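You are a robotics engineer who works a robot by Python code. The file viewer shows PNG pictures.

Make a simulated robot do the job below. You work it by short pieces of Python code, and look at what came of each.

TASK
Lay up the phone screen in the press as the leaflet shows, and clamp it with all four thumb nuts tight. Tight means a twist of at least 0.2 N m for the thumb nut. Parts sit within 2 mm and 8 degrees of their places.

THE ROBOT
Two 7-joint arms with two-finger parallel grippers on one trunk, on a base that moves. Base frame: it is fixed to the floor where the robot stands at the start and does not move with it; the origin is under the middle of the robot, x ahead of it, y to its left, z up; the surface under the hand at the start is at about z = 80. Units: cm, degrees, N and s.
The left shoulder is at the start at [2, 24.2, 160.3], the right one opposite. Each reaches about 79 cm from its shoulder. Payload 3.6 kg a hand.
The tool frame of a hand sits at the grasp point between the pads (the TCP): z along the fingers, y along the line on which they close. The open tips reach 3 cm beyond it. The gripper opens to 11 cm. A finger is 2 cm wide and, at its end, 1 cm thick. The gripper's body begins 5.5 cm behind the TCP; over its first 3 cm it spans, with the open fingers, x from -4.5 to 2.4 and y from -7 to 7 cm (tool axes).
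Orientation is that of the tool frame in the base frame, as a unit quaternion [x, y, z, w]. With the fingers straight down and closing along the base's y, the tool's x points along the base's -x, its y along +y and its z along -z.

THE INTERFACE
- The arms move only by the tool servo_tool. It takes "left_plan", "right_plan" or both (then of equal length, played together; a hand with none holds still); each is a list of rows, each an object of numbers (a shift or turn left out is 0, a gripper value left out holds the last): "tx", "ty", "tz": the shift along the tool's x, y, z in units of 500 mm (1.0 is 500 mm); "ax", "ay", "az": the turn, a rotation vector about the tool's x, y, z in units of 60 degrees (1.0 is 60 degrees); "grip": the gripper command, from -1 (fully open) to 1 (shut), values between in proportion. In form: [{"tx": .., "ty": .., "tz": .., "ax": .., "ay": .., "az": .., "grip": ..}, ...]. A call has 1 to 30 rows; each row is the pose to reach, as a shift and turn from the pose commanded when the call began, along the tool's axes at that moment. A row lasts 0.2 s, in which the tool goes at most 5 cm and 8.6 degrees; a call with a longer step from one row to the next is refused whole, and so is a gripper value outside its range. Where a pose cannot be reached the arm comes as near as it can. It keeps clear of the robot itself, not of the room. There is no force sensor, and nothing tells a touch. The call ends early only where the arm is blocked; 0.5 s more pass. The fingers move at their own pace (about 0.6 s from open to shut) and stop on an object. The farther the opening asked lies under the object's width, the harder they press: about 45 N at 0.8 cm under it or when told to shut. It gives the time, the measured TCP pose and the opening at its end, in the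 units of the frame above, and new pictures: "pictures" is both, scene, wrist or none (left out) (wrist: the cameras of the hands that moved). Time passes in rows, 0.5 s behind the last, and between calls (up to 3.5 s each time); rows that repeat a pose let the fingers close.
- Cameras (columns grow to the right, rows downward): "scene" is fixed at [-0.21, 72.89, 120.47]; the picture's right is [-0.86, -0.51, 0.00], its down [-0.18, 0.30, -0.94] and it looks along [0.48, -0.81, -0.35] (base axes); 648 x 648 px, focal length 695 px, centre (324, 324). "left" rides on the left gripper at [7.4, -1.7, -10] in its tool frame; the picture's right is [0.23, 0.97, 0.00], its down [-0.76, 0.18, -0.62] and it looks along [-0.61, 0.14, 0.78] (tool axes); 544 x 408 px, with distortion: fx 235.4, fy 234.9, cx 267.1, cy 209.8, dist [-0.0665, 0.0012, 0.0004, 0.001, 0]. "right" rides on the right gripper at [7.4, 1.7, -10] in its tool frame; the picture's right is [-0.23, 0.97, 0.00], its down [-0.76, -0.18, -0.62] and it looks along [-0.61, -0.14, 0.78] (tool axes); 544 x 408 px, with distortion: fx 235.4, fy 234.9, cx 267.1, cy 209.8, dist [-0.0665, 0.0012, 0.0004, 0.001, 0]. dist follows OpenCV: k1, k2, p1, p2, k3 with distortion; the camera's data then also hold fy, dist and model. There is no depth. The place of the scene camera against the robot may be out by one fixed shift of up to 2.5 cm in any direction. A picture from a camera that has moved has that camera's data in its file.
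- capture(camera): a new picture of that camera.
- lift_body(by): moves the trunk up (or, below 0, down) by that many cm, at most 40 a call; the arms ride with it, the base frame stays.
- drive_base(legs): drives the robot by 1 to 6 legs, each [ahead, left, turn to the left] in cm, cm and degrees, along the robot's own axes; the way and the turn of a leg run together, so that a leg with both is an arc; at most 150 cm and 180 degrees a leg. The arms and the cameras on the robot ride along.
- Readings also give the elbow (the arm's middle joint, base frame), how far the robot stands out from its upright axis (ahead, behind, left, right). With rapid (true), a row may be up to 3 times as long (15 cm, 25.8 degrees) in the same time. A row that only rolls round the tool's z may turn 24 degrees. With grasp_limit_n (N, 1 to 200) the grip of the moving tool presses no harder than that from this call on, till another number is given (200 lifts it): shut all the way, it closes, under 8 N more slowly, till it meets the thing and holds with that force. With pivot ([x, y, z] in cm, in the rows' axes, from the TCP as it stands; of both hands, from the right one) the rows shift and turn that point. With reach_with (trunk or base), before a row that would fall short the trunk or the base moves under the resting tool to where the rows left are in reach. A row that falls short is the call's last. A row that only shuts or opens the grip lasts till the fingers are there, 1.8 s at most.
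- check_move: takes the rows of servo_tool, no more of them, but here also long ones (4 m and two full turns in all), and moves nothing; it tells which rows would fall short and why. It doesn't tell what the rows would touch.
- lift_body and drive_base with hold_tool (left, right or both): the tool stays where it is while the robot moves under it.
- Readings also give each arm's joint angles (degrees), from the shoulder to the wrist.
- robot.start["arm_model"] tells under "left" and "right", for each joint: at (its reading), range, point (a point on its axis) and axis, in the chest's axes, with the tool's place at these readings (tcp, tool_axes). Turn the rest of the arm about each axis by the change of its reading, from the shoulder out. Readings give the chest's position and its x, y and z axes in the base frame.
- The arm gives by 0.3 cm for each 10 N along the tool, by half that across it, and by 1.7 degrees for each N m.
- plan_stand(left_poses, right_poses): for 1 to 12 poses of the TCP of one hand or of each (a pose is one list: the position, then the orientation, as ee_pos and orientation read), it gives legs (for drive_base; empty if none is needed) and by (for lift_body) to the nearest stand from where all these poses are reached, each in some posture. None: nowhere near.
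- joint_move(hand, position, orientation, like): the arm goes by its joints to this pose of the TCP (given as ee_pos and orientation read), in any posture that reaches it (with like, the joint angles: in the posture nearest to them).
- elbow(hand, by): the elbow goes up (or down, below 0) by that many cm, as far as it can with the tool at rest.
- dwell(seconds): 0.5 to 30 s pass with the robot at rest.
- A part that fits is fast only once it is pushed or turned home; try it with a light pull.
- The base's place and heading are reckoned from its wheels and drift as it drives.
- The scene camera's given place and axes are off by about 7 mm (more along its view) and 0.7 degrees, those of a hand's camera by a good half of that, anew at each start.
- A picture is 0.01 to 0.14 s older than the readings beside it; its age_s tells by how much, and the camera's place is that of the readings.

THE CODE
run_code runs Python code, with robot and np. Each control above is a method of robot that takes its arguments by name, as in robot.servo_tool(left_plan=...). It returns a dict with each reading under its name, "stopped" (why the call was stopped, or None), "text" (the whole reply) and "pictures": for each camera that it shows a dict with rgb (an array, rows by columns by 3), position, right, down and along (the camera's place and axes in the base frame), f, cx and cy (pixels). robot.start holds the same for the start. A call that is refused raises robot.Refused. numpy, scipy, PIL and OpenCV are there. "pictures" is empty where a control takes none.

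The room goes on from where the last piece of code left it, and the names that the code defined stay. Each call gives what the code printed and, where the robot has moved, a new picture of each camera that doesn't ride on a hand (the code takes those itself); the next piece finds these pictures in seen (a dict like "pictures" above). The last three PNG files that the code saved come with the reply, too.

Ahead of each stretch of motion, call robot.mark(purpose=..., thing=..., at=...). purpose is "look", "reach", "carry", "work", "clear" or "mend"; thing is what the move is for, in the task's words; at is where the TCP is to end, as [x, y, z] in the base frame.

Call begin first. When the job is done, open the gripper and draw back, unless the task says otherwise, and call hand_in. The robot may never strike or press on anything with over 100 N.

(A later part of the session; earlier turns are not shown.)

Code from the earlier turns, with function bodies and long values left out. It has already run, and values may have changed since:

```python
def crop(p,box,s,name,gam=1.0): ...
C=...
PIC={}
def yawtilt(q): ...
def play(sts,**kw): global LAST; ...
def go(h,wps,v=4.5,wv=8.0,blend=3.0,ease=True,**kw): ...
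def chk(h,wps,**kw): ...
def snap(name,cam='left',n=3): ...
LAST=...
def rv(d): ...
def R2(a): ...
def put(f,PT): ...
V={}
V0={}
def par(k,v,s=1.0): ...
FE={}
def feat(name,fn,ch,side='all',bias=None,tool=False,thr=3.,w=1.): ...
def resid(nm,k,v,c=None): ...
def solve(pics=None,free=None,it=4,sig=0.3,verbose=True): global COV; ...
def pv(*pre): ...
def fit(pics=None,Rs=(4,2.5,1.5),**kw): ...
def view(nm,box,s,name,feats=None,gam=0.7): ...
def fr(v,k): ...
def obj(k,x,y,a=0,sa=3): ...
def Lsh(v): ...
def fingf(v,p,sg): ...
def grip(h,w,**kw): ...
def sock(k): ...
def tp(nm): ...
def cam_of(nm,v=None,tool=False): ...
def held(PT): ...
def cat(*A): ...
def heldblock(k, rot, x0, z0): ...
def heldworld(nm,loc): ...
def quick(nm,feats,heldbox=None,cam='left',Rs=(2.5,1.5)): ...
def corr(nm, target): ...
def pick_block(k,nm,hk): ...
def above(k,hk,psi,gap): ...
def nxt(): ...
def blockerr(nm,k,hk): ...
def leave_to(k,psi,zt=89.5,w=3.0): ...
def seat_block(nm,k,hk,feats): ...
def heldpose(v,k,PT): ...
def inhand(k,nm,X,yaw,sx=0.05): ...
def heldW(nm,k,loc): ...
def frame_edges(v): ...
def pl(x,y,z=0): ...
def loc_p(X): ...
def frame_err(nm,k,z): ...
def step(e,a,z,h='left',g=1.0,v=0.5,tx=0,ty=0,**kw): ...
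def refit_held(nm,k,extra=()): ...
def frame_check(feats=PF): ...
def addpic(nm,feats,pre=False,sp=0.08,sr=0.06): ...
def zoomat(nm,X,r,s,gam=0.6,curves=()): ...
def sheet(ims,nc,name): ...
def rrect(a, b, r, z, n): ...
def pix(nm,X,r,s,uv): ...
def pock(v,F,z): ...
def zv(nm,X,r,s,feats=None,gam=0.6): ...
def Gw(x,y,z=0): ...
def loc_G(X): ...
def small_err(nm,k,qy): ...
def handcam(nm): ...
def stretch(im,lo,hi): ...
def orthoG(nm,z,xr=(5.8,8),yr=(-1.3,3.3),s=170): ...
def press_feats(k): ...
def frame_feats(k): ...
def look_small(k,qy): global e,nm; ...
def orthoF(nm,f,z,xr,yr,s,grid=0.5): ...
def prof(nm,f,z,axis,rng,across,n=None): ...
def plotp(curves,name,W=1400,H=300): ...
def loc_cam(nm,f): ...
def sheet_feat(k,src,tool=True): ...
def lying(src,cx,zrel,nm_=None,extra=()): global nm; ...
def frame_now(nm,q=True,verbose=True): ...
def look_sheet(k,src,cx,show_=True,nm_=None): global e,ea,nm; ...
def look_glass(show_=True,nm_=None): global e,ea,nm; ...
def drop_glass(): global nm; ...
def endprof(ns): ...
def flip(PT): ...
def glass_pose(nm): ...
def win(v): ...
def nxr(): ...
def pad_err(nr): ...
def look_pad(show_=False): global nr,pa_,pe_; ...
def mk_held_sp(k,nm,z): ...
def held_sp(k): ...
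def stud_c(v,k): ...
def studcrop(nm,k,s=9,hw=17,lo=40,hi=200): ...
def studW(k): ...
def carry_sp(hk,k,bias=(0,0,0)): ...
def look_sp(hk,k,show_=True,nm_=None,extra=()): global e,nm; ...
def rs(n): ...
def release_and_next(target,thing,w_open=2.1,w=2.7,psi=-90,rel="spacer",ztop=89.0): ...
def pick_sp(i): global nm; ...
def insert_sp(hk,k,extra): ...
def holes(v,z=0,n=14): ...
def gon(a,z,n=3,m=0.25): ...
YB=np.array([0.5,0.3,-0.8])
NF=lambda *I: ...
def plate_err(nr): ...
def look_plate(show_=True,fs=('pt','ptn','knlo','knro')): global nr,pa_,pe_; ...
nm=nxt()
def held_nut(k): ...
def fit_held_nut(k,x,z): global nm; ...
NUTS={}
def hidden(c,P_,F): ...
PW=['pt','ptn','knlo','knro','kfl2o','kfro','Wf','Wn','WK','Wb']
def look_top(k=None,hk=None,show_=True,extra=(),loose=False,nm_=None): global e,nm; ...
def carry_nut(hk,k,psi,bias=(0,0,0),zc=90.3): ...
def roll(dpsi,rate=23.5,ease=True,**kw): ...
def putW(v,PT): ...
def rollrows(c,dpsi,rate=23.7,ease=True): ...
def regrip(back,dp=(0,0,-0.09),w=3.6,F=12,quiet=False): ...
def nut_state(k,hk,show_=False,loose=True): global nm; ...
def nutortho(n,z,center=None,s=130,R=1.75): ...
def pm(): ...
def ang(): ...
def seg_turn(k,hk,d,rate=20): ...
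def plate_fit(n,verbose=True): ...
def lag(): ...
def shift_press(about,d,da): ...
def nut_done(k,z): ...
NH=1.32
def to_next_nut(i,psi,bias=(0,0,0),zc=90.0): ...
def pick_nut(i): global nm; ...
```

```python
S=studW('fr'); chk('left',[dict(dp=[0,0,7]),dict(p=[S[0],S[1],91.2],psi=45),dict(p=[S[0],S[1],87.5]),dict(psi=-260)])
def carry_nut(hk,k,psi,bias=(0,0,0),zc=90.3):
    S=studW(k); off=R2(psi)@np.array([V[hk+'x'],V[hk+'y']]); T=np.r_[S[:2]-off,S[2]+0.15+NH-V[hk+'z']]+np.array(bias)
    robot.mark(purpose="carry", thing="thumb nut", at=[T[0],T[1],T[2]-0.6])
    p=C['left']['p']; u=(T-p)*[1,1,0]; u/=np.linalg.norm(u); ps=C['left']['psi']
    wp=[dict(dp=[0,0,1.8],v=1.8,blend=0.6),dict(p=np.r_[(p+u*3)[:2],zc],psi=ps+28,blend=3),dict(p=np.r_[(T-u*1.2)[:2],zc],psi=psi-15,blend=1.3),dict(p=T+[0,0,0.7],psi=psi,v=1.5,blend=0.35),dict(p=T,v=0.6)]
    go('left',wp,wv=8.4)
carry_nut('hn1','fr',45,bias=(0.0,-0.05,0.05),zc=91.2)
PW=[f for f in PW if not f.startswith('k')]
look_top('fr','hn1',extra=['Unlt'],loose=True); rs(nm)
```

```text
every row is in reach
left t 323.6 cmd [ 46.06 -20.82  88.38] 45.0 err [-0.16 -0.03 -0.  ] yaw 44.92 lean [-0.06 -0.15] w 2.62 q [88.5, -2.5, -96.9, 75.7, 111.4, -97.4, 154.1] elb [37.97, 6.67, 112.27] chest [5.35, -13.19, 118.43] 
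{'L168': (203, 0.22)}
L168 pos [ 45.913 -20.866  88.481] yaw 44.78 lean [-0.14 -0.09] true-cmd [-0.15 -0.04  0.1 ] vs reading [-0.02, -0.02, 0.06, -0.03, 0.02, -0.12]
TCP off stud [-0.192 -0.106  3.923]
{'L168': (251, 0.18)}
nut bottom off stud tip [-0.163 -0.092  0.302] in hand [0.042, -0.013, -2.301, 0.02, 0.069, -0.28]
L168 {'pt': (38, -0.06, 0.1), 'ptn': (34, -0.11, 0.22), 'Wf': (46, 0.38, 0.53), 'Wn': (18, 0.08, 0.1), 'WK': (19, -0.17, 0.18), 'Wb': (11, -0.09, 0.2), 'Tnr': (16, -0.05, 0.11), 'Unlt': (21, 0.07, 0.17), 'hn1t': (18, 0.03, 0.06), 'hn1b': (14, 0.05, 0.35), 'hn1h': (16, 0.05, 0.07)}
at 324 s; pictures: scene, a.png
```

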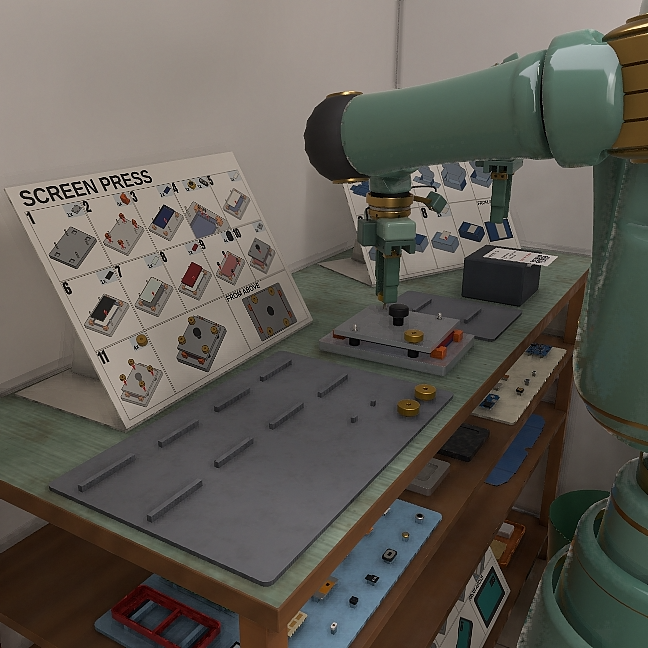

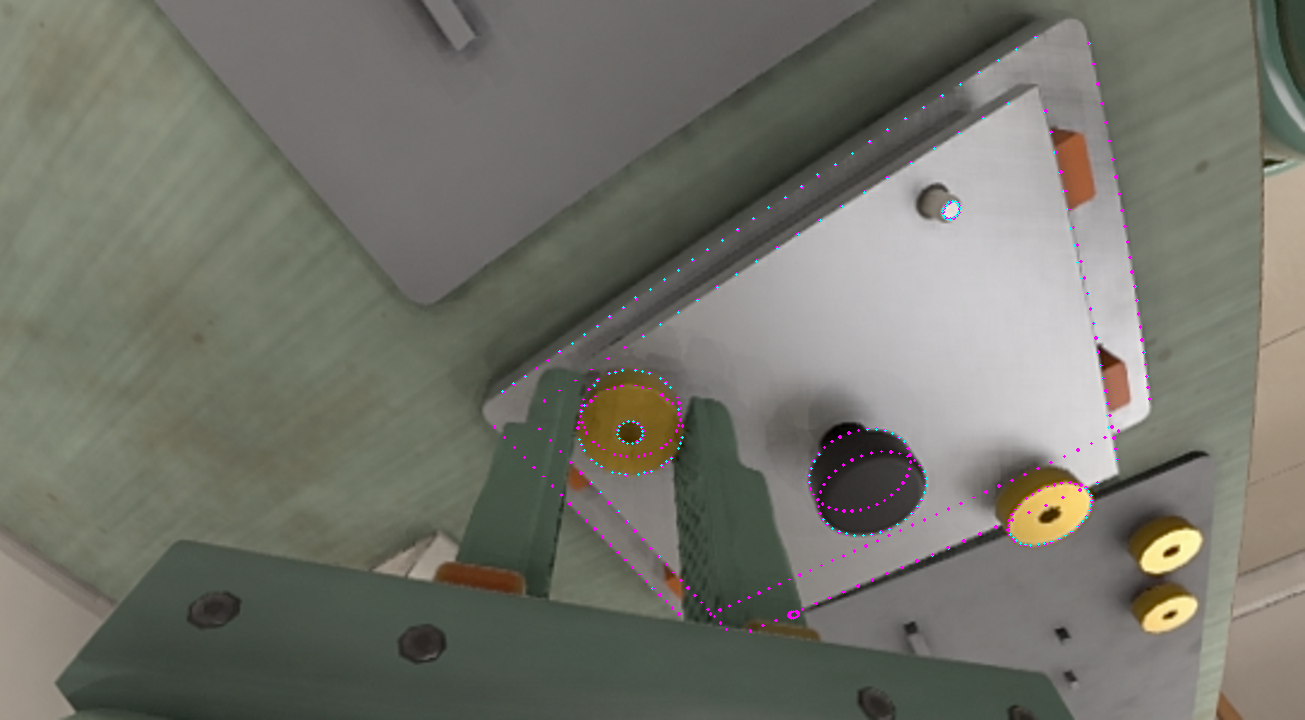

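```python
go('left',[dict(dp=[0.125,0.08,-0.15],blend=0.05,v=0.2),dict(dp=[0,0,-0.33])],v=0.3)
look_top('fr','hn1',False,extra=['Unlt'])
```

```text
left t 324.6 cmd [ 46.19 -20.74  87.9 ] 45.0 err [-0.1  -0.1   0.03] yaw 44.92 lean [-0.06 -0.15] w 2.62 q [87.8, -2.5, -97.1, 75.1, 110.7, -96.9, 153.3] elb [37.74, 6.74, 112.19] chest [5.35, -13.17, 118.43] 
{'L169': (200, 0.24)}
L169 pos [ 46.089 -20.747  87.984] yaw 44.77 lean [-0.1  -0.24] true-cmd [-0.1  -0.    0.08] vs reading [-0.02, 0.06, 0.05, -0.0, 0.05, -0.04]
TCP off stud [-0.016  0.012  3.427]
{'L169': (249, 0.21)}
nut bottom off stud tip [ 0.016  0.02  -0.196] in hand [0.044, -0.011, -2.303, 0.018, 0.021, -0.488]
at 325 s; pictures: scene
```

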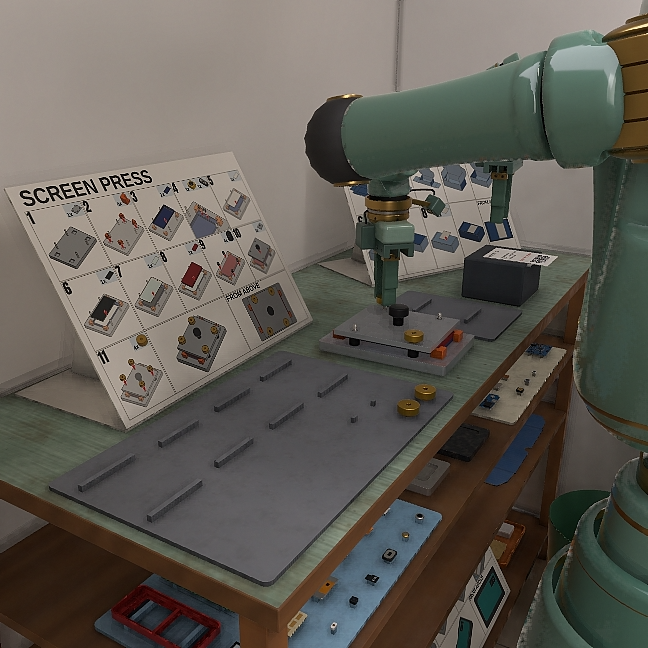

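```python
go('left',[dict(dp=[0,0,-0.48])],v=0.3)
V['hn1z']=-2.3; z0=nut_state('fr','hn1'); tc=tp(nm)[0][2]-C['left']['p'][2]
if z0<85.5:
    robot.mark(purpose="work", thing="thumb nut", at=list(C['left']['p']))
    roll(-320,rate=20)
    nut_state('fr','hn1',True); view(nm,(0,0,544,300),2.4,'a.png')
```

```text
left t 325.4 cmd [ 46.19 -20.74  87.42] 45.0 err [-0.05 -0.15  0.09] yaw 44.92 lean [ 0.04 -0.11] w 2.62 q [87.4, -2.7, -97.2, 74.7, 110.1, -96.6, 153.1] elb [37.63, 6.37, 111.93] chest [5.31, -13.13, 118.44] 
{'L170': (195, 0.2)}
L170 psi 45 TCP off stud [-0.03 -0.01] z 87.619 true-cmd [-0.11 -0.02  0.2 ] yaw lag -0.31 press moved? [-0.05, 0.03, -0.13] | nut top 85.321 gap 0.401 in hand z -2.30 angle to jaws 0.1 w 2.62
left t 329.1 cmd [ 46.19 -20.74  87.42] -275.0 err [-0.08  0.01  0.12] yaw 84.73 lean [-0.23  0.25] w 2.62 q [69.1, -4.6, -72.4, 74.3, 98.7, -123.1, -160.9] elb [34.4, 5.26, 103.65] chest [5.34, -13.16, 118.4] 
{'L171': (124, 0.24)}
L171 psi -275 TCP off stud [-0.011 -0.051] z 87.511 true-cmd [-0.1  -0.07  0.09] yaw lag -0.36 press moved? [-0.04, -0.1, -0.16] | nut top 85.228 gap 0.308 in hand z -2.28 angle to jaws 2.1 w 2.62
at 329 s; pictures: scene, b.png, a.png
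```

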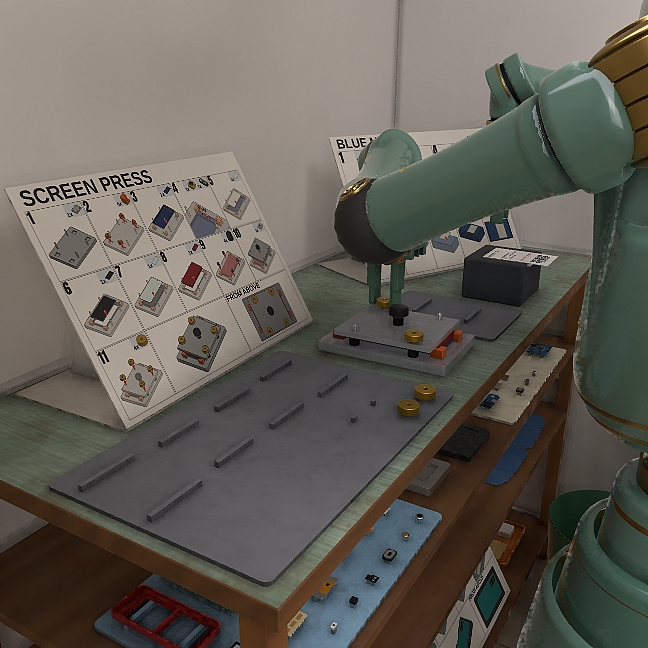

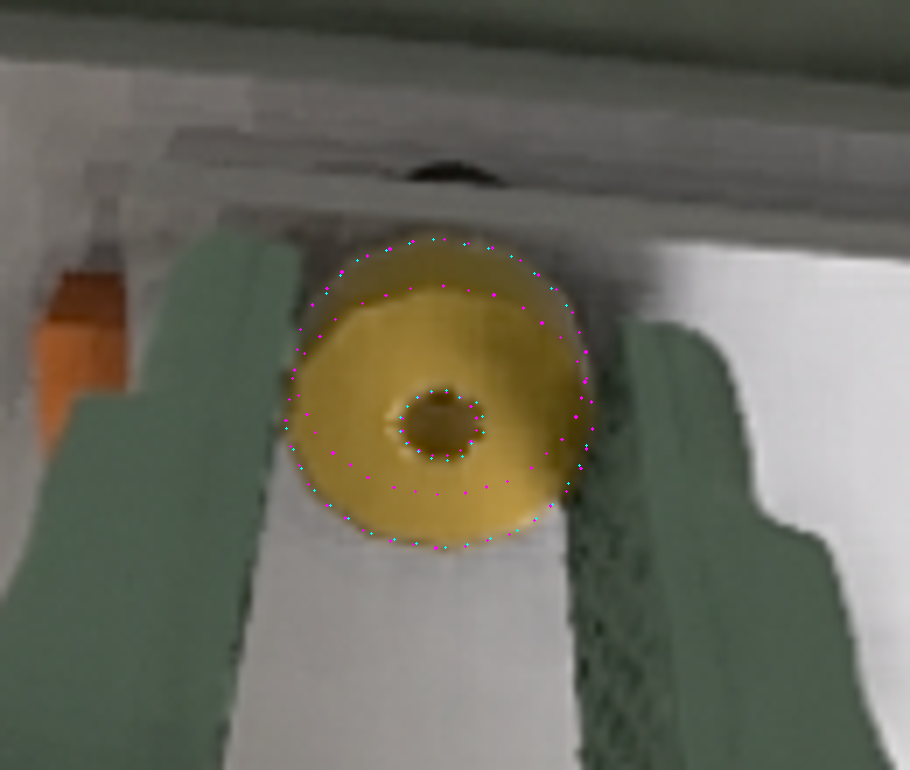

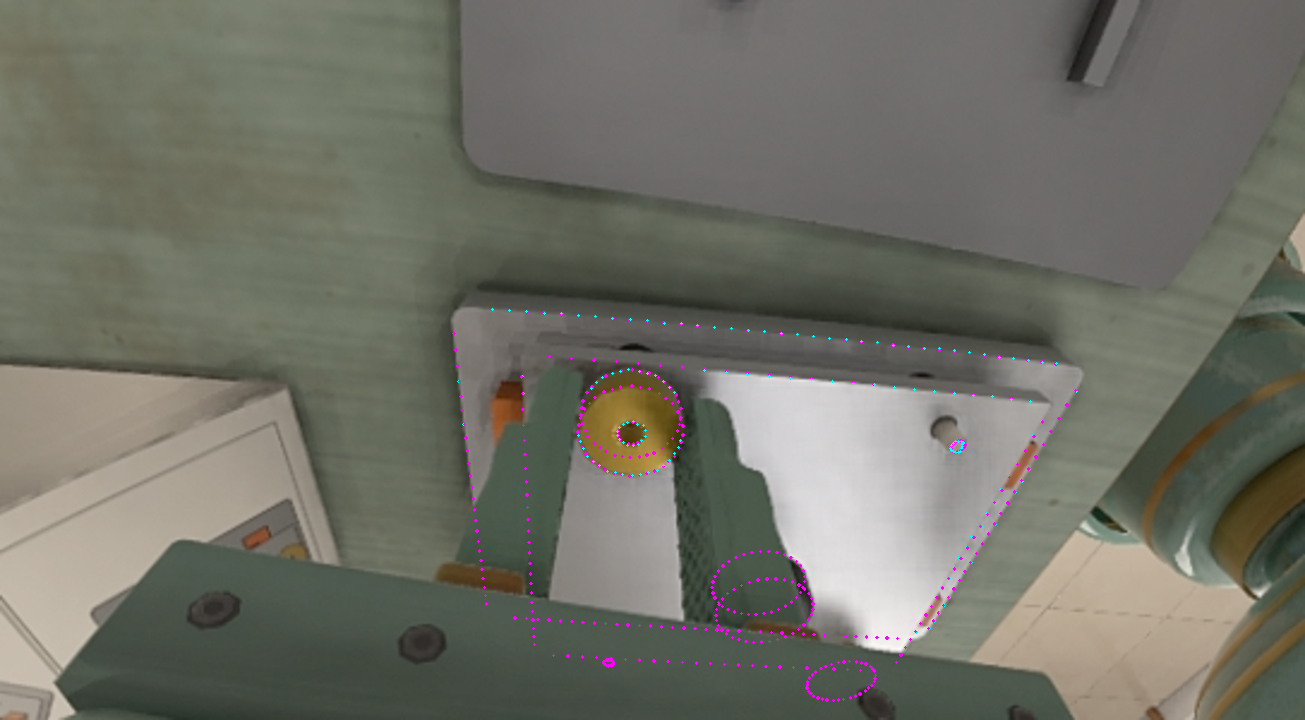

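```python
def strokes(k,hk,n,deg=300,F=15):
    for j in range(n):
        z0=NUTS[k]; off=tp(nm)[0]-studW(k); p0=pm()
        regrip(deg,dp=(-0.3*off[0],-0.3*off[1],-deg/3600.),F=F); roll(-deg); z1=nut_state(k,hk)
        print('   advance',round(z0-z1,3),'lag',round(lag(),2))
        if z0-z1<0.04 or abs(pm()-p0)>1.5: break
strokes('fr','hn1',3)
```

```text
left t 334.3 cmd [ 46.19 -20.73  87.34] 25.0 err [-0.03 -0.02 -0.19] yaw 25.07 lean [-0.19  0.31] w 2.5 q [84.8, -2.8, -94.5, 73.7, 108.6, -99.6, 133.6] elb [37.26, 6.46, 110.32] chest [5.32, -13.16, 118.48] 
left t 337.5 cmd [ 46.19 -20.73  87.34] -275.0 err [-0.12  0.01 -0.09] yaw 84.81 lean [0. 0.] w 2.45 q [68.6, -4.4, -72.3, 74.5, 97.9, -122.8, -161.3] elb [34.77, 5.8, 103.48] chest [5.36, -13.18, 118.39] 
{'L172': (124, 0.2)}
L172 psi -275 TCP off stud [-0.028 -0.029] z 87.209 true-cmd [-0.12 -0.06 -0.13] yaw lag -0.50 press moved? [-0.09, -0.08, -0.26] | nut top 85.139 gap 0.219 in hand z -2.07 angle to jaws 8.9 w 2.45
   advance 0.088 lag -0.19
left t 342.4 cmd [ 46.2  -20.72  87.26] 25.0 err [-0.11 -0.03  0.04] yaw 25.07 lean [-0.39  0.15] w 2.61 q [84.6, -2.7, -94.1, 73.8, 108.5, -100.0, 133.7] elb [37.46, 6.41, 110.5] chest [5.32, -13.16, 118.48] 
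left t 345.8 cmd [ 46.2  -20.72  87.26] -275.0 err [-0.12 -0.02 -0.02] yaw 84.57 lean [-0.24  0.09] w 2.6 q [68.7, -4.5, -72.3, 74.1, 98.0, -122.7, -161.7] elb [34.9, 5.35, 103.43] chest [5.35, -13.17, 118.41] 
{'L173': (122, 0.18)}
L173 psi -275 TCP off stud [-0.008 -0.042] z 87.185 true-cmd [-0.1  -0.08 -0.07] yaw lag -0.61 press moved? [0.03, -0.09, -0.16] | nut top 85.054 gap 0.134 in hand z -2.13 angle to jaws 6.0 w 2.6
   advance 0.085 lag -0.43
left t 350.8 cmd [ 46.2  -20.71  87.17] 25.0 err [ 0.05  0.1  -0.15] yaw 24.96 lean [-0.11 -0.02] w 2.59 q [84.1, -2.6, -93.5, 74.0, 107.7, -100.4, 133.8] elb [37.43, 6.49, 110.3] chest [5.36, -13.14, 118.39] 
left t 354.0 cmd [ 46.2  -20.71  87.17] -275.0 err [ 0.04 -0.1  -0.08] yaw 84.73 lean [0.01 0.16] w 2.45 q [69.1, -4.3, -73.2, 74.3, 97.9, -121.6, -161.6] elb [34.54, 5.55, 103.58] chest [5.48, -13.31, 118.36] 
{'L174': (109, 0.36)}
L174 psi -275 TCP off stud [ 0.02  -0.068] z 86.959 true-cmd [-0.08 -0.12 -0.21] yaw lag -0.11 press moved? [-0.04, -0.05, 0.16] | nut top 84.938 gap 0.018 in hand z -2.02 angle to jaws -6.6 w 2.45
   advance 0.117 lag -0.27
at 354 s; pictures: scene
```

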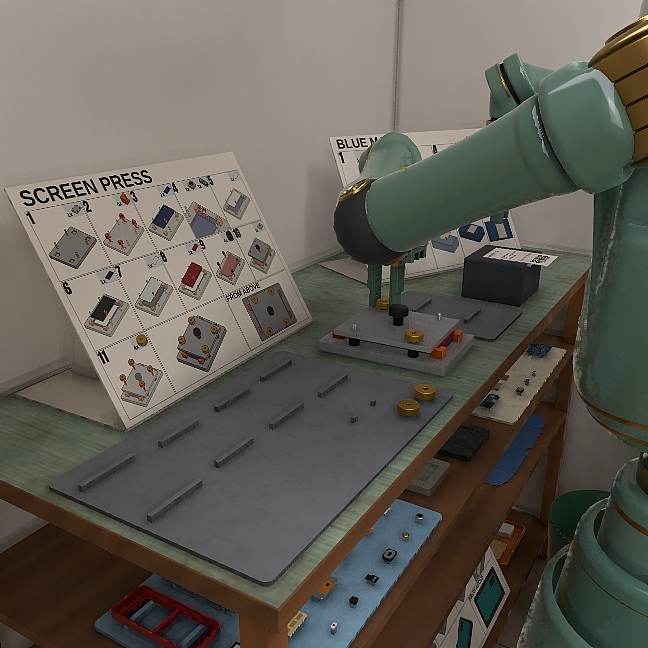

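```python
def tighten(k,hk,first,back=300,F=38,dz=0.0,maxpsi=None):
    off=tp(nm)[0]-studW(k)
    if back: regrip(back,dp=(-0.3*off[0],-0.3*off[1],dz),F=F)
    left=back-first; roll(-first); L=lag(); nut_state(k,hk); p0=pm(); print('   lag',round(L,2),'abs angle',round(V['u'+nm+'a']%30,1))
    hits=int(L>0.3)
    while left>0 and hits<2:
        d=min(left,12 if hits else 24); c=C['left']; n=3 if hits else 3
        play({'left':np.array([np.r_[c['p'],c['psi']-d*x,0,0] for x in (0.4,0.8,1.0)])}); left-=d
        L=lag(); nut_state(k,hk); print('   lag',round(L,2),'abs angle',round(V['u'+nm+'a']%30,1),'press',round(pm()-p0,2))
        hits+=int(L>0.3)
        if abs(pm()-p0)>2: break
    return hits
tighten('fr','hn1',165)
```

```text
left t 358.6 cmd [ 46.2  -20.69  87.17] 25.0 err [ 0.04  0.01 -0.17] yaw 24.82 lean [0.09 0.14] w 2.59 q [84.9, -2.5, -94.5, 74.2, 108.2, -99.4, 133.5] elb [37.37, 6.73, 110.55] chest [5.5, -13.28, 118.36] 
left t 360.6 cmd [ 46.2  -20.69  87.17] -140.0 err [-0.1  -0.04 -0.08] yaw -140.23 lean [-0.28 -0.22] w 2.59 q [74.3, -3.0, -80.2, 74.2, 101.7, -114.2, -28.1] elb [36.05, 6.3, 105.96] chest [5.49, -13.31, 118.34] 
{'L175': (129, 0.25)}
L175 psi -140 TCP off stud [-0.026 -0.021] z 87.059 true-cmd [-0.12 -0.09 -0.11] yaw lag -0.63 press moved? [0.01, -0.06, -0.32] | nut top 84.910 gap -0.010 in hand z -2.15 angle to jaws -7.9 w 2.59
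   lag -0.23 abs angle 1.5
left t 361.6 cmd [ 46.2  -20.69  87.17] -164.0 err [-0.13 -0.01 -0.08] yaw -164.26 lean [-0.13  0.1 ] w 2.59 q [73.3, -3.1, -78.9, 74.6, 100.9, -115.8, -51.5] elb [35.61, 6.47, 105.3] chest [5.51, -13.31, 118.34] 
{'L176': (119, 0.29)}
L176 psi -164 TCP off stud [-0.03  -0.012] z 87.060 true-cmd [-0.12 -0.08 -0.11] yaw lag -0.55 press moved? [0.07, -0.12, -0.32] | nut top 84.881 gap -0.039 in hand z -2.18 angle to jaws -7.9 w 2.59
   lag -0.26 abs angle 7.5 press 0.0
left t 362.5 cmd [ 46.2  -20.69  87.17] -188.0 err [-0.17 -0.05 -0.07] yaw 171.74 lean [-0.23  0.02] w 2.59 q [72.3, -3.4, -77.5, 74.3, 100.3, -117.4, -75.2] elb [35.4, 6.19, 104.77] chest [5.48, -13.28, 118.34] 
{'L177': (95, 0.29)}
L177 psi -188 TCP off stud [-0.043 -0.012] z 87.036 true-cmd [-0.14 -0.08 -0.14] yaw lag -0.48 press moved? [0.03, -0.12, -0.31] | nut top 84.847 gap -0.073 in hand z -2.19 angle to jaws -8.0 w 2.59
   lag -0.26 abs angle 13.5 press 0.01
left t 363.4 cmd [ 46.2  -20.69  87.17] -212.0 err [-0.15 -0.01 -0.08] yaw 147.73 lean [-0.27  0.32] w 2.59 q [71.4, -3.8, -76.2, 74.0, 100.0, -119.1, -99.1] elb [35.0, 5.75, 104.53] chest [5.36, -13.19, 118.29] 
{'L178': (85, 0.36)}
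L178 psi -212 TCP off stud [-0.05   0.153] z 86.942 true-cmd [-0.14  0.08 -0.23] yaw lag -0.49 press moved? [-0.13, 0.07, -0.15] | nut top 84.867 gap -0.053 in hand z -2.07 angle to jaws -3.5 w 2.59
   lag -0.27 abs angle 24.1 press 0.17
left t 364.3 cmd [ 46.2  -20.69  87.17] -236.0 err [-0.11  0.01 -0.16] yaw 124.31 lean [-0.14  0.46] w 2.59 q [70.5, -4.0, -75.0, 74.0, 99.2, -120.3, -122.2] elb [35.17, 5.93, 103.92] chest [5.33, -13.18, 118.29] 
{'L179': (106, 0.12)}
L179 psi -236 TCP off stud [-0.033  0.031] z 87.040 true-cmd [-0.13 -0.04 -0.13] yaw lag 0.03 press moved? [-0.03, -0.08, -0.29] | nut top 84.905 gap -0.015 in hand z -2.14 angle to jaws -11.3 w 2.59
   lag 0.31 abs angle 22.8 press 0.03
left t 365.1 cmd [ 46.2  -20.69  87.17] -248.0 err [ 0.04 -0.04 -0.1 ] yaw 112.43 lean [-0.06  0.32] w 2.57 q [70.0, -4.1, -74.3, 74.1, 98.8, -120.8, -134.0] elb [35.3, 5.75, 104.01] chest [5.38, -13.22, 118.28] 
{'L180': (109, 0.14)}
L180 psi -248 TCP off stud [-0.01  -0.062] z 87.076 true-cmd [-0.1  -0.13 -0.1 ] yaw lag 0.11 press moved? [-0.09, -0.18, -0.3] | nut top 84.916 gap -0.004 in hand z -2.16 angle to jaws -1.5 w 2.57
   lag 0.43 abs angle 20.6 press 0.02
at 365 s; pictures: scene
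```

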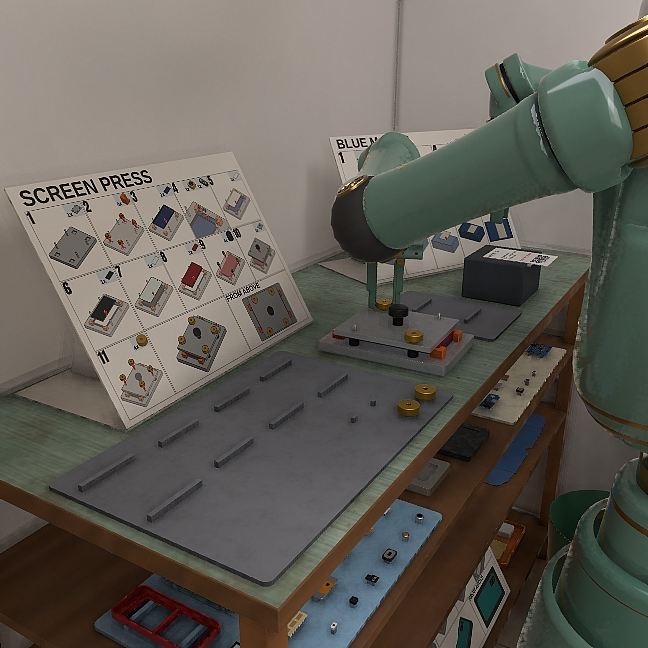

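```python
nut_done('fr',84.92)
shift_press(studW('fr'),(0.03,0.08),0.25)
to_next_nut(2,-105,bias=(0.03,-0.0,0),zc=90.6)
pick_nut(2)
```

```text
press now 41.37 -15.61 2.96
left t 365.7 cmd [ 46.2  -20.69  87.17] -248.0 err [0.03 0.01 0.07] yaw 112.02 lean [-0.13  0.22] w 3.59 q [70.2, -4.2, -74.2, 74.0, 99.0, -121.0, -134.5] elb [35.19, 5.79, 104.31] chest [5.38, -13.22, 118.29] 
left t 370.2 cmd [30.76  3.62 84.02] -105.0 err [-0.09  0.06  0.02] yaw -104.95 lean [-0.16  0.02] w 3.59 q [68.8, 48.1, -93.2, 134.4, 90.9, -104.3, 15.8] elb [26.95, 31.94, 106.51] chest [5.36, -13.21, 118.29] 
{'L181': (87, 0.17)}
L181 pos [30.822  3.702 84.012] yaw -105.04 lean [-0.27  0.02] true-cmd [ 0.06  0.09 -0.01]
to go [-0.09 -0.09 -0.01] [ 0.11 -0.07]
left t 371.6 cmd [30.76  3.62 84.02] -105.0 err [-0.04  0.01  0.03] yaw -105.11 lean [-0.3  0.2] w 2.54 q [68.9, 47.9, -93.2, 134.2, 91.2, -104.4, 15.8] elb [27.57, 32.14, 106.47] chest [5.37, -13.2, 118.29] 
{'L182': (50, 0.18)}
{'x': 0.086, 'y': -0.012, 'z': -2.312, 'r': 0.038, 'p': -0.197, 'a': 0.304}
at 372 s; pictures: scene, b.png
```

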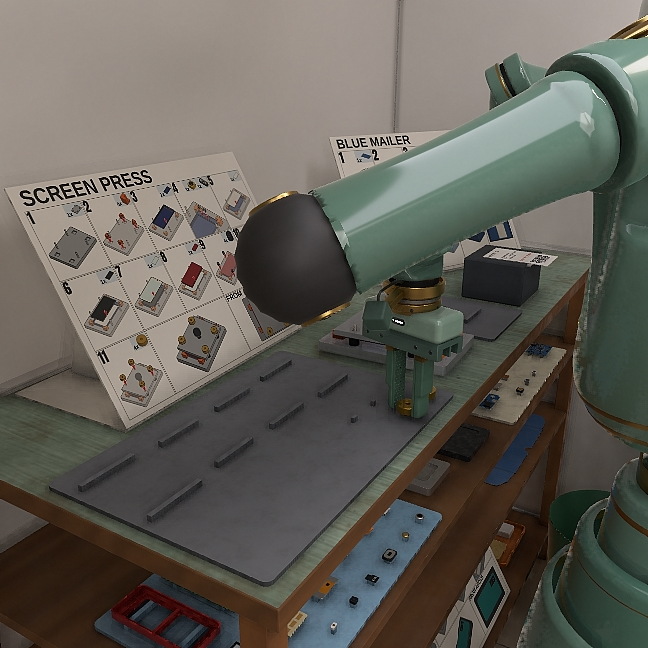

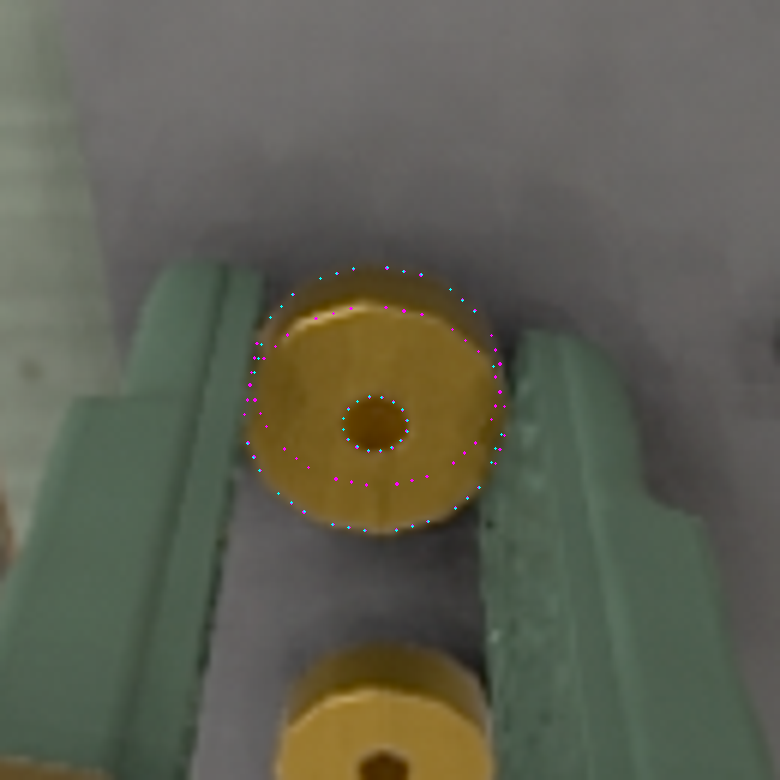

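```python
S=studW('fl'); chk('left',[dict(dp=[0,0,7]),dict(p=[S[0],S[1],90.4],psi=45),dict(p=[S[0],S[1],87.5]),dict(psi=-275)])
carry_nut('hn2','fl',45,bias=(0.09,0.01,-0.02),zc=90.4)
look_top('fl','hn2',extra=['Unlt','Ufrt'],loose=True); rs(nm)
```

```text
every row is in reach
left t 376.3 cmd [ 45.61 -10.13  88.32] 45.0 err [-0.14 -0.05 -0.08] yaw 44.56 lean [0.11 0.04] w 2.5 q [91.4, 16.6, -100.5, 95.3, 109.5, -93.4, 153.0] elb [37.86, 16.74, 113.65] chest [5.37, -13.22, 118.31] 
{'L183': (130, 0.34)}
L183 pos [ 45.507 -10.208  88.321] yaw 44.49 lean [0.15 0.05] true-cmd [-0.1  -0.08  0.  ] vs reading [-0.01, 0.04, -0.04, 0.01, 0.05, -0.14]
TCP off stud [-0.081 -0.125  3.764]
{'L183': (179, 0.24)}
nut bottom off stud tip [ 0.004 -0.058  0.125] in hand [0.096, -0.008, -2.319, 0.031, -0.114, 0.578]
L183 {'pt': (25, -0.16, 0.11), 'Wf': (37, 0.22, 0.32), 'WK': (36, -0.31, 0.38), 'Unlt': (21, 0.28, 0.22), 'Ufrt': (11, -0.22, 0.16), 'hn2t': (18, -0.07, 0.21), 'hn2b': (15, -0.03, 0.45), 'hn2h': (16, 0.06, 0.1)}
at 376 s; pictures: scene, a.png
```

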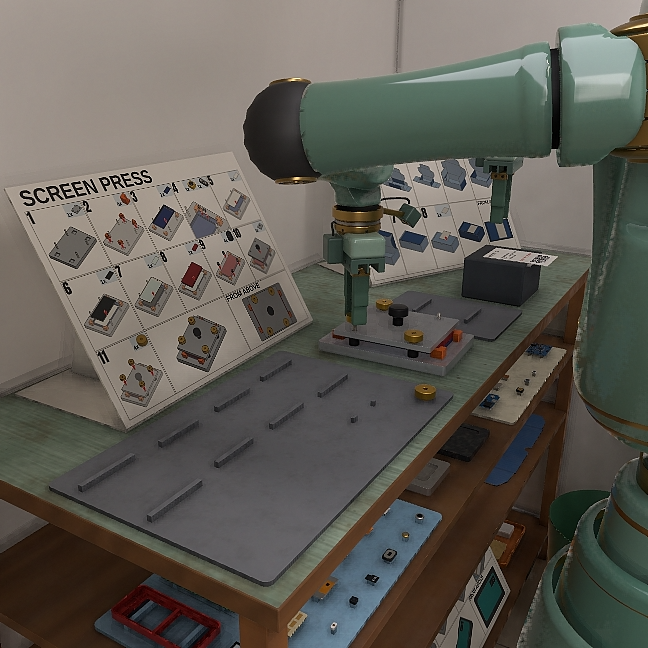

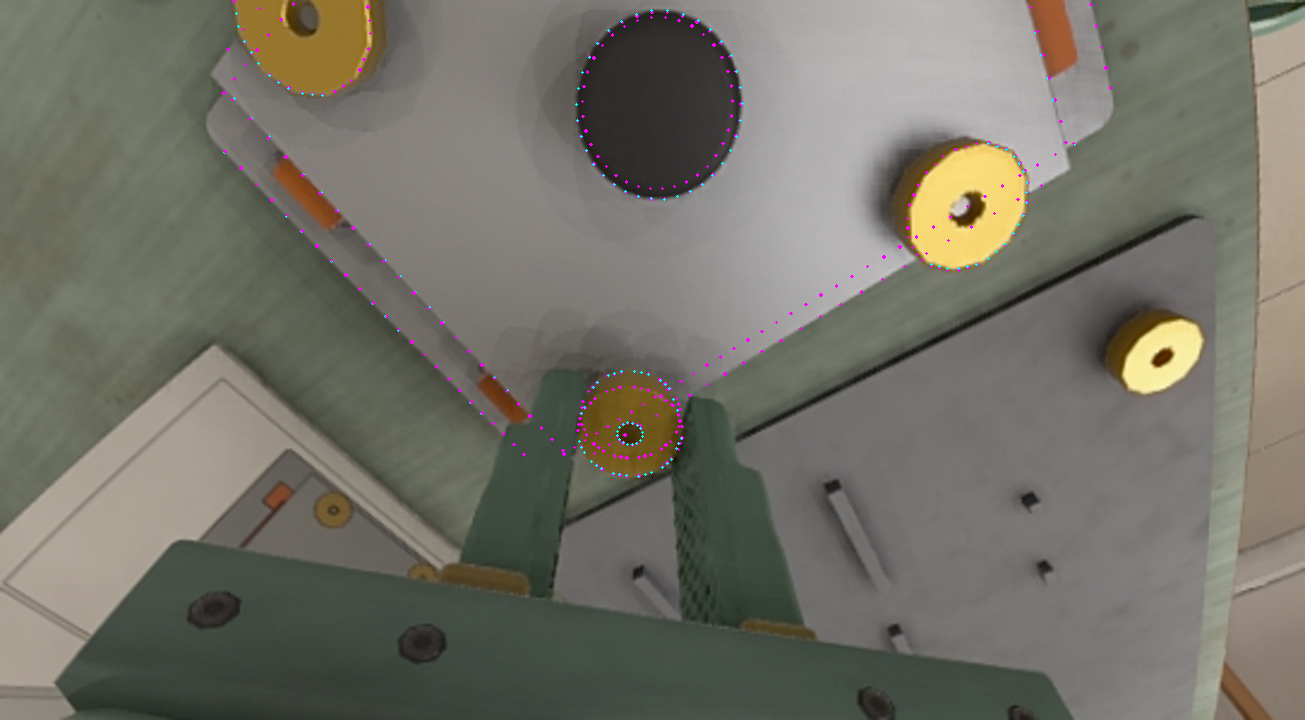

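```python
go('left',[dict(dp=[0.02,0.07,-0.1],blend=0.05,v=0.2),dict(dp=[0.02,0.02,-0.72])],v=0.3)
z0=nut_state('fl','hn2')
if z0<85.45:
    robot.mark(purpose="work", thing="thumb nut", at=list(C['left']['p']))
    roll(-320,rate=20)
    nut_state('fl','hn2',True); view(nm,(0,0,544,300),2.4,'a.png')
```

```text
left t 377.6 cmd [ 45.65 -10.04  87.5 ] 45.0 err [-0.09 -0.07  0.07] yaw 44.56 lean [ 0.04 -0.11] w 2.46 q [90.5, 16.6, -100.7, 94.5, 108.7, -92.8, 152.1] elb [37.78, 16.9, 113.1] chest [5.34, -13.2, 118.31] 
{'L184': (121, 0.35)}
L184 psi 45 TCP off stud [-0.013 -0.01 ] z 87.618 true-cmd [-0.07 -0.06  0.12] yaw lag -0.50 press moved? [-0.05, 0.02, -0.07] | nut top 85.314 gap 0.394 in hand z -2.30 angle to jaws 5.5 w 2.46
left t 381.4 cmd [ 45.65 -10.04  87.5 ] -275.0 err [-0.08 -0.06 -0.01] yaw 85.06 lean [-0.01 -0.16] w 2.44 q [66.6, 15.0, -70.7, 94.6, 103.9, -125.7, -159.4] elb [34.15, 16.37, 102.5] chest [5.49, -13.2, 118.43] 
{'L185': (136, 0.27)}
L185 psi -275 TCP off stud [ 0.002 -0.024] z 87.511 true-cmd [-0.06 -0.07  0.01] yaw lag -0.10 press moved? [0.05, 0.02, -0.05] | nut top 85.231 gap 0.311 in hand z -2.28 angle to jaws 8.7 w 2.44
at 381 s; pictures: scene, b.png, a.png
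```

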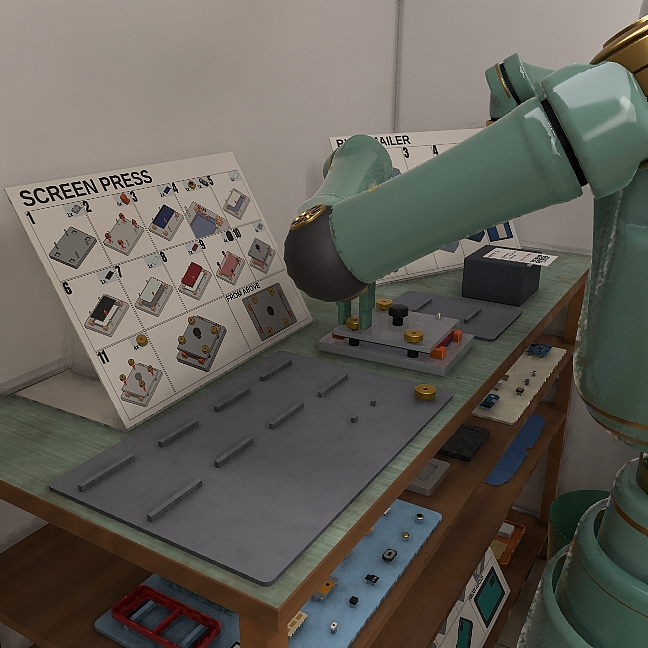

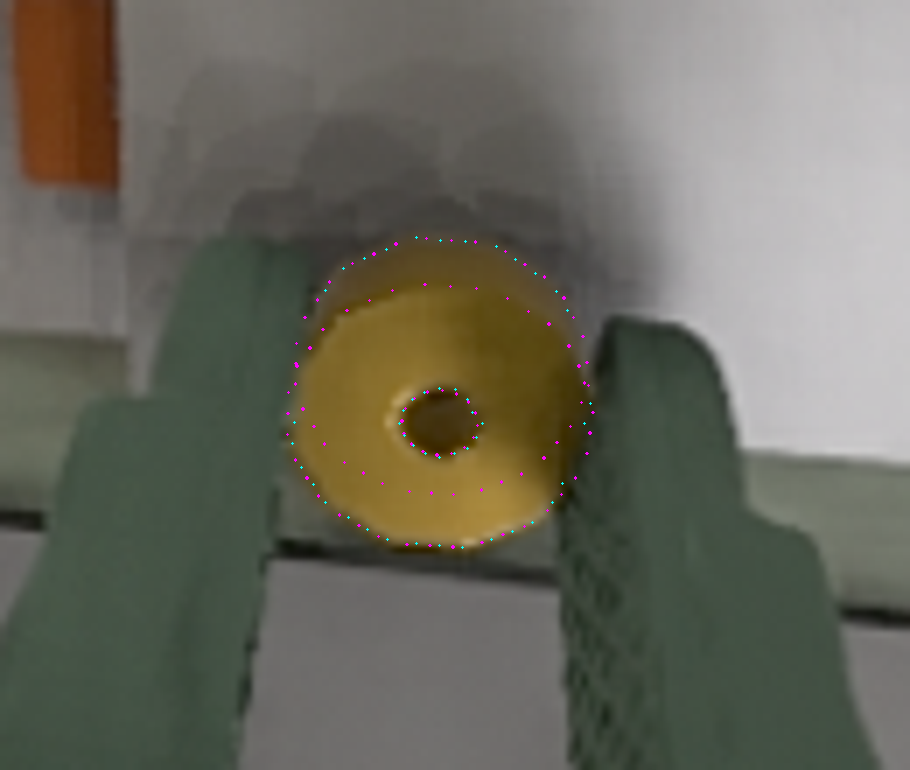

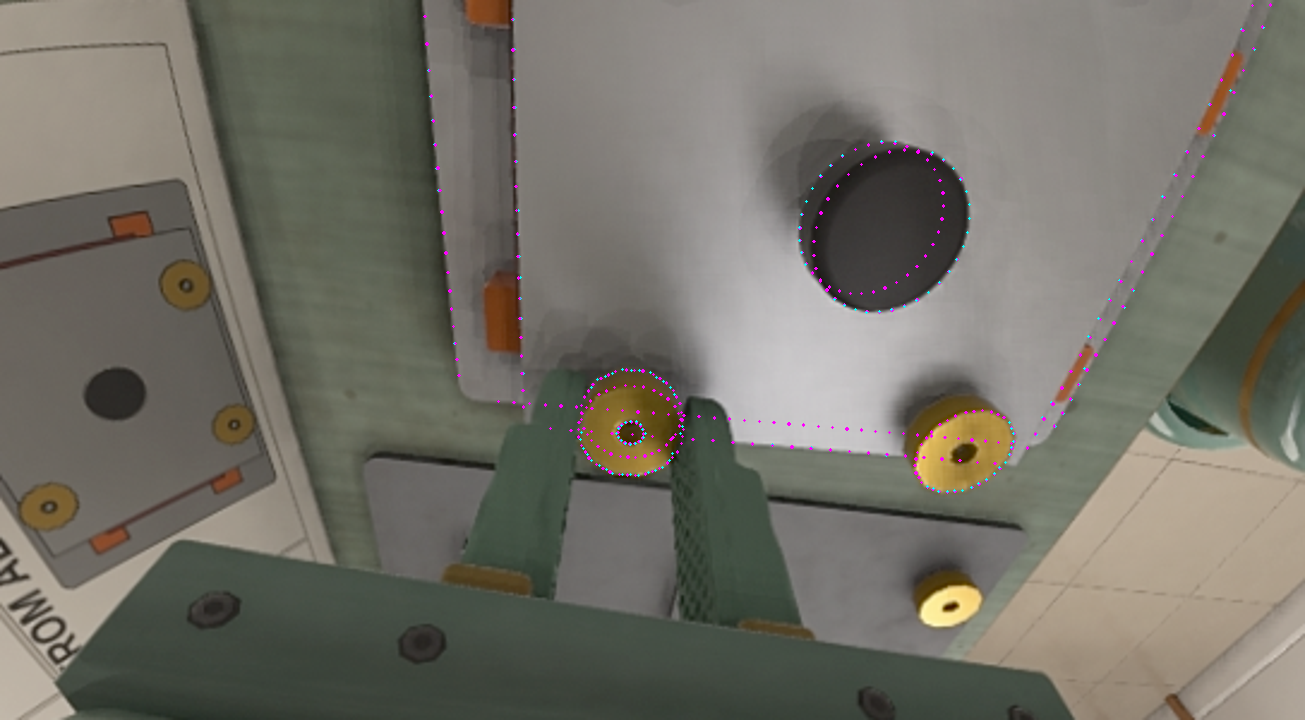

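```python
strokes('fl','hn2',3,deg=310)
print(NUTS)
if 84.92<NUTS['fl']<85.01: print(tighten('fl','hn2',225,F=42))
```

```text
left t 386.3 cmd [ 45.65 -10.03  87.41] 35.0 err [-0.11  0.01 -0.08] yaw 34.91 lean [ 0.14 -0.07] w 2.5 q [88.8, 17.0, -99.2, 94.7, 107.6, -94.1, 142.9] elb [37.37, 17.21, 112.67] chest [5.34, -13.43, 118.36] 
left t 389.9 cmd [ 45.65 -10.03  87.41] -275.0 err [-0.07 -0.04 -0.01] yaw 84.81 lean [-0.24  0.09] w 2.45 q [66.5, 15.0, -71.1, 94.3, 103.6, -125.3, -159.8] elb [33.86, 16.3, 102.69] chest [5.34, -13.4, 118.37] 
{'L186': (137, 0.3)}
L186 psi -275 TCP off stud [0.005 0.005] z 87.324 true-cmd [-0.05 -0.05 -0.09] yaw lag -0.46 press moved? [0.01, -0.03, -0.24] | nut top 85.150 gap 0.230 in hand z -2.17 angle to jaws -6.7 w 2.45
   advance 0.08 lag -0.19
left t 395.1 cmd [ 45.65 -10.03  87.33] 35.0 err [-0.14 -0.07 -0.19] yaw 35.02 lean [-0.11 -0.03] w 2.46 q [88.6, 16.6, -99.2, 94.2, 107.8, -94.4, 142.8] elb [37.16, 17.0, 112.41] chest [5.34, -13.39, 118.35] 
left t 398.5 cmd [ 45.65 -10.03  87.33] -275.0 err [-0.12 -0.07 -0.22] yaw 84.81 lean [-0.08 -0.08] w 2.46 q [66.3, 14.9, -71.0, 94.3, 103.3, -125.1, -160.0] elb [34.13, 15.92, 102.27] chest [5.37, -13.43, 118.34] 
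{'L187': (137, 0.34)}
L187 psi -275 TCP off stud [-0.    -0.063] z 87.179 true-cmd [-0.06 -0.12 -0.15] yaw lag -0.20 press moved? [0.05, -0.04, 0.07] | nut top 85.052 gap 0.132 in hand z -2.13 angle to jaws 10.4 w 2.46
   advance 0.099 lag -0.19
left t 403.3 cmd [ 45.65 -10.01  87.24] 35.0 err [-0.03 -0.08 -0.13] yaw 34.91 lean [-0.18  0.18] w 2.49 q [88.0, 16.8, -98.5, 94.1, 107.7, -95.3, 142.8] elb [37.48, 16.99, 112.08] chest [5.35, -13.43, 118.36] 
left t 406.7 cmd [ 45.65 -10.01  87.24] -275.0 err [-0.22 -0.02 -0.06] yaw 84.57 lean [-0.01 -0.16] w 2.41 q [65.7, 14.9, -70.3, 94.5, 103.2, -126.0, -159.9] elb [33.84, 15.86, 102.26] chest [5.4, -13.28, 118.36] 
{'L188': (137, 0.34)}
L188 psi -275 TCP off stud [0.002 0.02 ] z 87.141 true-cmd [-0.06 -0.05 -0.1 ] yaw lag -0.64 press moved? [0.17, -0.16, -0.27] | nut top 84.971 gap 0.051 in hand z -2.17 angle to jaws -7.7 w 2.41
   advance 0.081 lag -0.43
{'nl': 84.92, 'fr': 84.92, 'fl': np.float64(84.97097262506746)}
left t 411.1 cmd [ 45.65 -10.02  87.24] 25.0 err [-0.03 -0.13  0.02] yaw 25.07 lean [0.06 0.25] w 2.54 q [87.5, 16.9, -97.7, 94.5, 107.4, -96.4, 133.6] elb [37.27, 17.11, 111.63] chest [5.42, -13.3, 118.37] 
left t 413.7 cmd [ 45.65 -10.02  87.24] -200.0 err [-0.09 -0.08 -0.14] yaw 160.3 lean [-0.11  0.02] w 2.55 q [71.0, 16.3, -77.0, 94.4, 103.9, -118.4, -86.0] elb [35.12, 16.87, 104.51] chest [5.41, -13.33, 118.34] 
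{'L189': (138, 0.29)}
L189 psi -200 TCP off stud [ 0.118 -0.069] z 87.141 true-cmd [ 0.06 -0.14 -0.1 ] yaw lag -0.19 press moved? [0.12, -0.16, -0.36] | nut top 84.856 gap -0.064 in hand z -2.28 angle to jaws 4.1 w 2.55
   lag 0.3 abs angle 13.9
left t 414.5 cmd [ 45.65 -10.02  87.24] -212.0 err [-0.11 -0.08 -0.13] yaw 147.73 lean [ 0.05 -0.25] w 2.45 q [70.3, 16.2, -76.0, 94.5, 103.8, -119.3, -98.2] elb [34.68, 16.82, 103.97] chest [5.42, -13.32, 118.34] 
{'L190': (143, 0.5)}
L190 psi -212 TCP off stud [-0.069 -0.112] z 87.100 true-cmd [-0.13 -0.18 -0.14] yaw lag -0.39 press moved? [-0.06, -0.18, -0.18] | nut top 84.989 gap 0.069 in hand z -2.11 angle to jaws -10.6 w 2.45
   lag -0.27 abs angle 17.0 press 0.18
left t 415.3 cmd [ 45.65 -10.02  87.24] -224.0 err [-0.09 -0.1  -0.12] yaw 136.93 lean [-0.02 -0.36] w 2.44 q [69.6, 16.1, -75.1, 94.7, 103.5, -120.0, -109.1] elb [34.46, 16.52, 103.93] chest [5.43, -13.35, 118.38] 
{'L191': (138, 0.32)}
L191 psi -224 TCP off stud [ 0.063 -0.107] z 87.155 true-cmd [ 0.01 -0.17 -0.09] yaw lag 0.55 press moved? [0.11, -0.16, -0.22] | nut top 84.893 gap -0.027 in hand z -2.26 angle to jaws -5.3 w 2.44
   lag 0.93 abs angle 11.2 press 0.14
2
at 415 s; pictures: scene
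```

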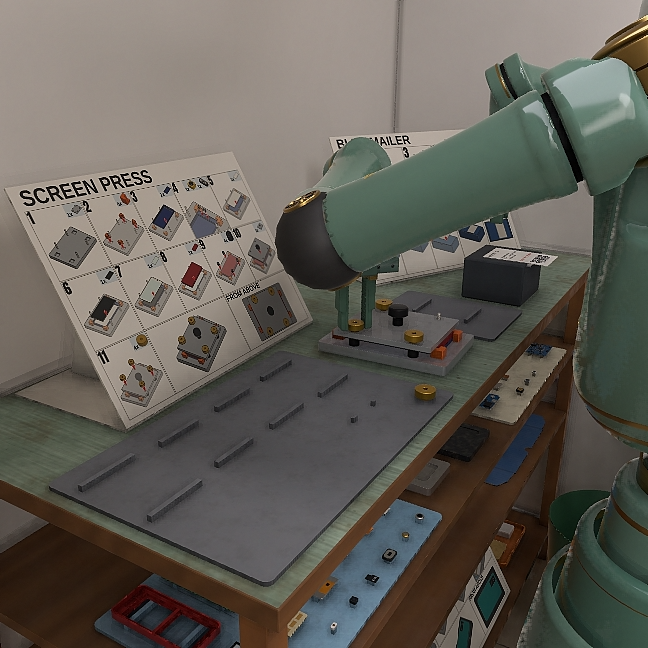

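```python
nut_done('fl',84.92)
shift_press(studW('fl'),(-0.03,0.05),0.12)
to_next_nut(3,-105,bias=(0.0,-0.05,0),zc=90.0)
pick_nut(3)
```

```text
press now 41.36 -15.56 3.08
left t 415.8 cmd [ 45.65 -10.02  87.24] -224.0 err [-0.02  0.12 -0.12] yaw 135.8 lean [-0.3  -0.13] w 3.62 q [69.8, 16.0, -75.2, 94.2, 104.0, -120.5, -110.1] elb [34.61, 16.74, 103.93] chest [5.42, -13.3, 118.38] 
left t 419.7 cmd [30.73 -1.43 84.02] -105.0 err [-0.12  0.12  0.06] yaw -105.21 lean [-0.07  0.09] w 3.62 q [71.6, 37.4, -96.3, 131.0, 92.5, -105.9, 24.0] elb [30.86, 27.5, 105.94] chest [5.43, -13.35, 118.63] 
{'L192': (44, 0.11)}
L192 pos [30.682 -1.249 84.046] yaw -105.26 lean [-0.16 -0.09] true-cmd [-0.04  0.18  0.03]
to go [ 0.04 -0.13 -0.05] [0.12 0.08]
left t 421.4 cmd [30.73 -1.43 84.02] -105.0 err [-0.09  0.09  0.07] yaw -105.11 lean [-0.32  0.04] w 2.45 q [71.7, 37.3, -96.3, 130.8, 92.9, -105.9, 23.9] elb [31.02, 27.27, 105.8] chest [5.43, -13.34, 118.63] 
{'L193': (47, 0.16)}
{'x': 0.056, 'y': -0.018, 'z': -2.362, 'r': -0.032, 'p': -0.107, 'a': 7.999}
at 421 s; pictures: scene, b.png
```

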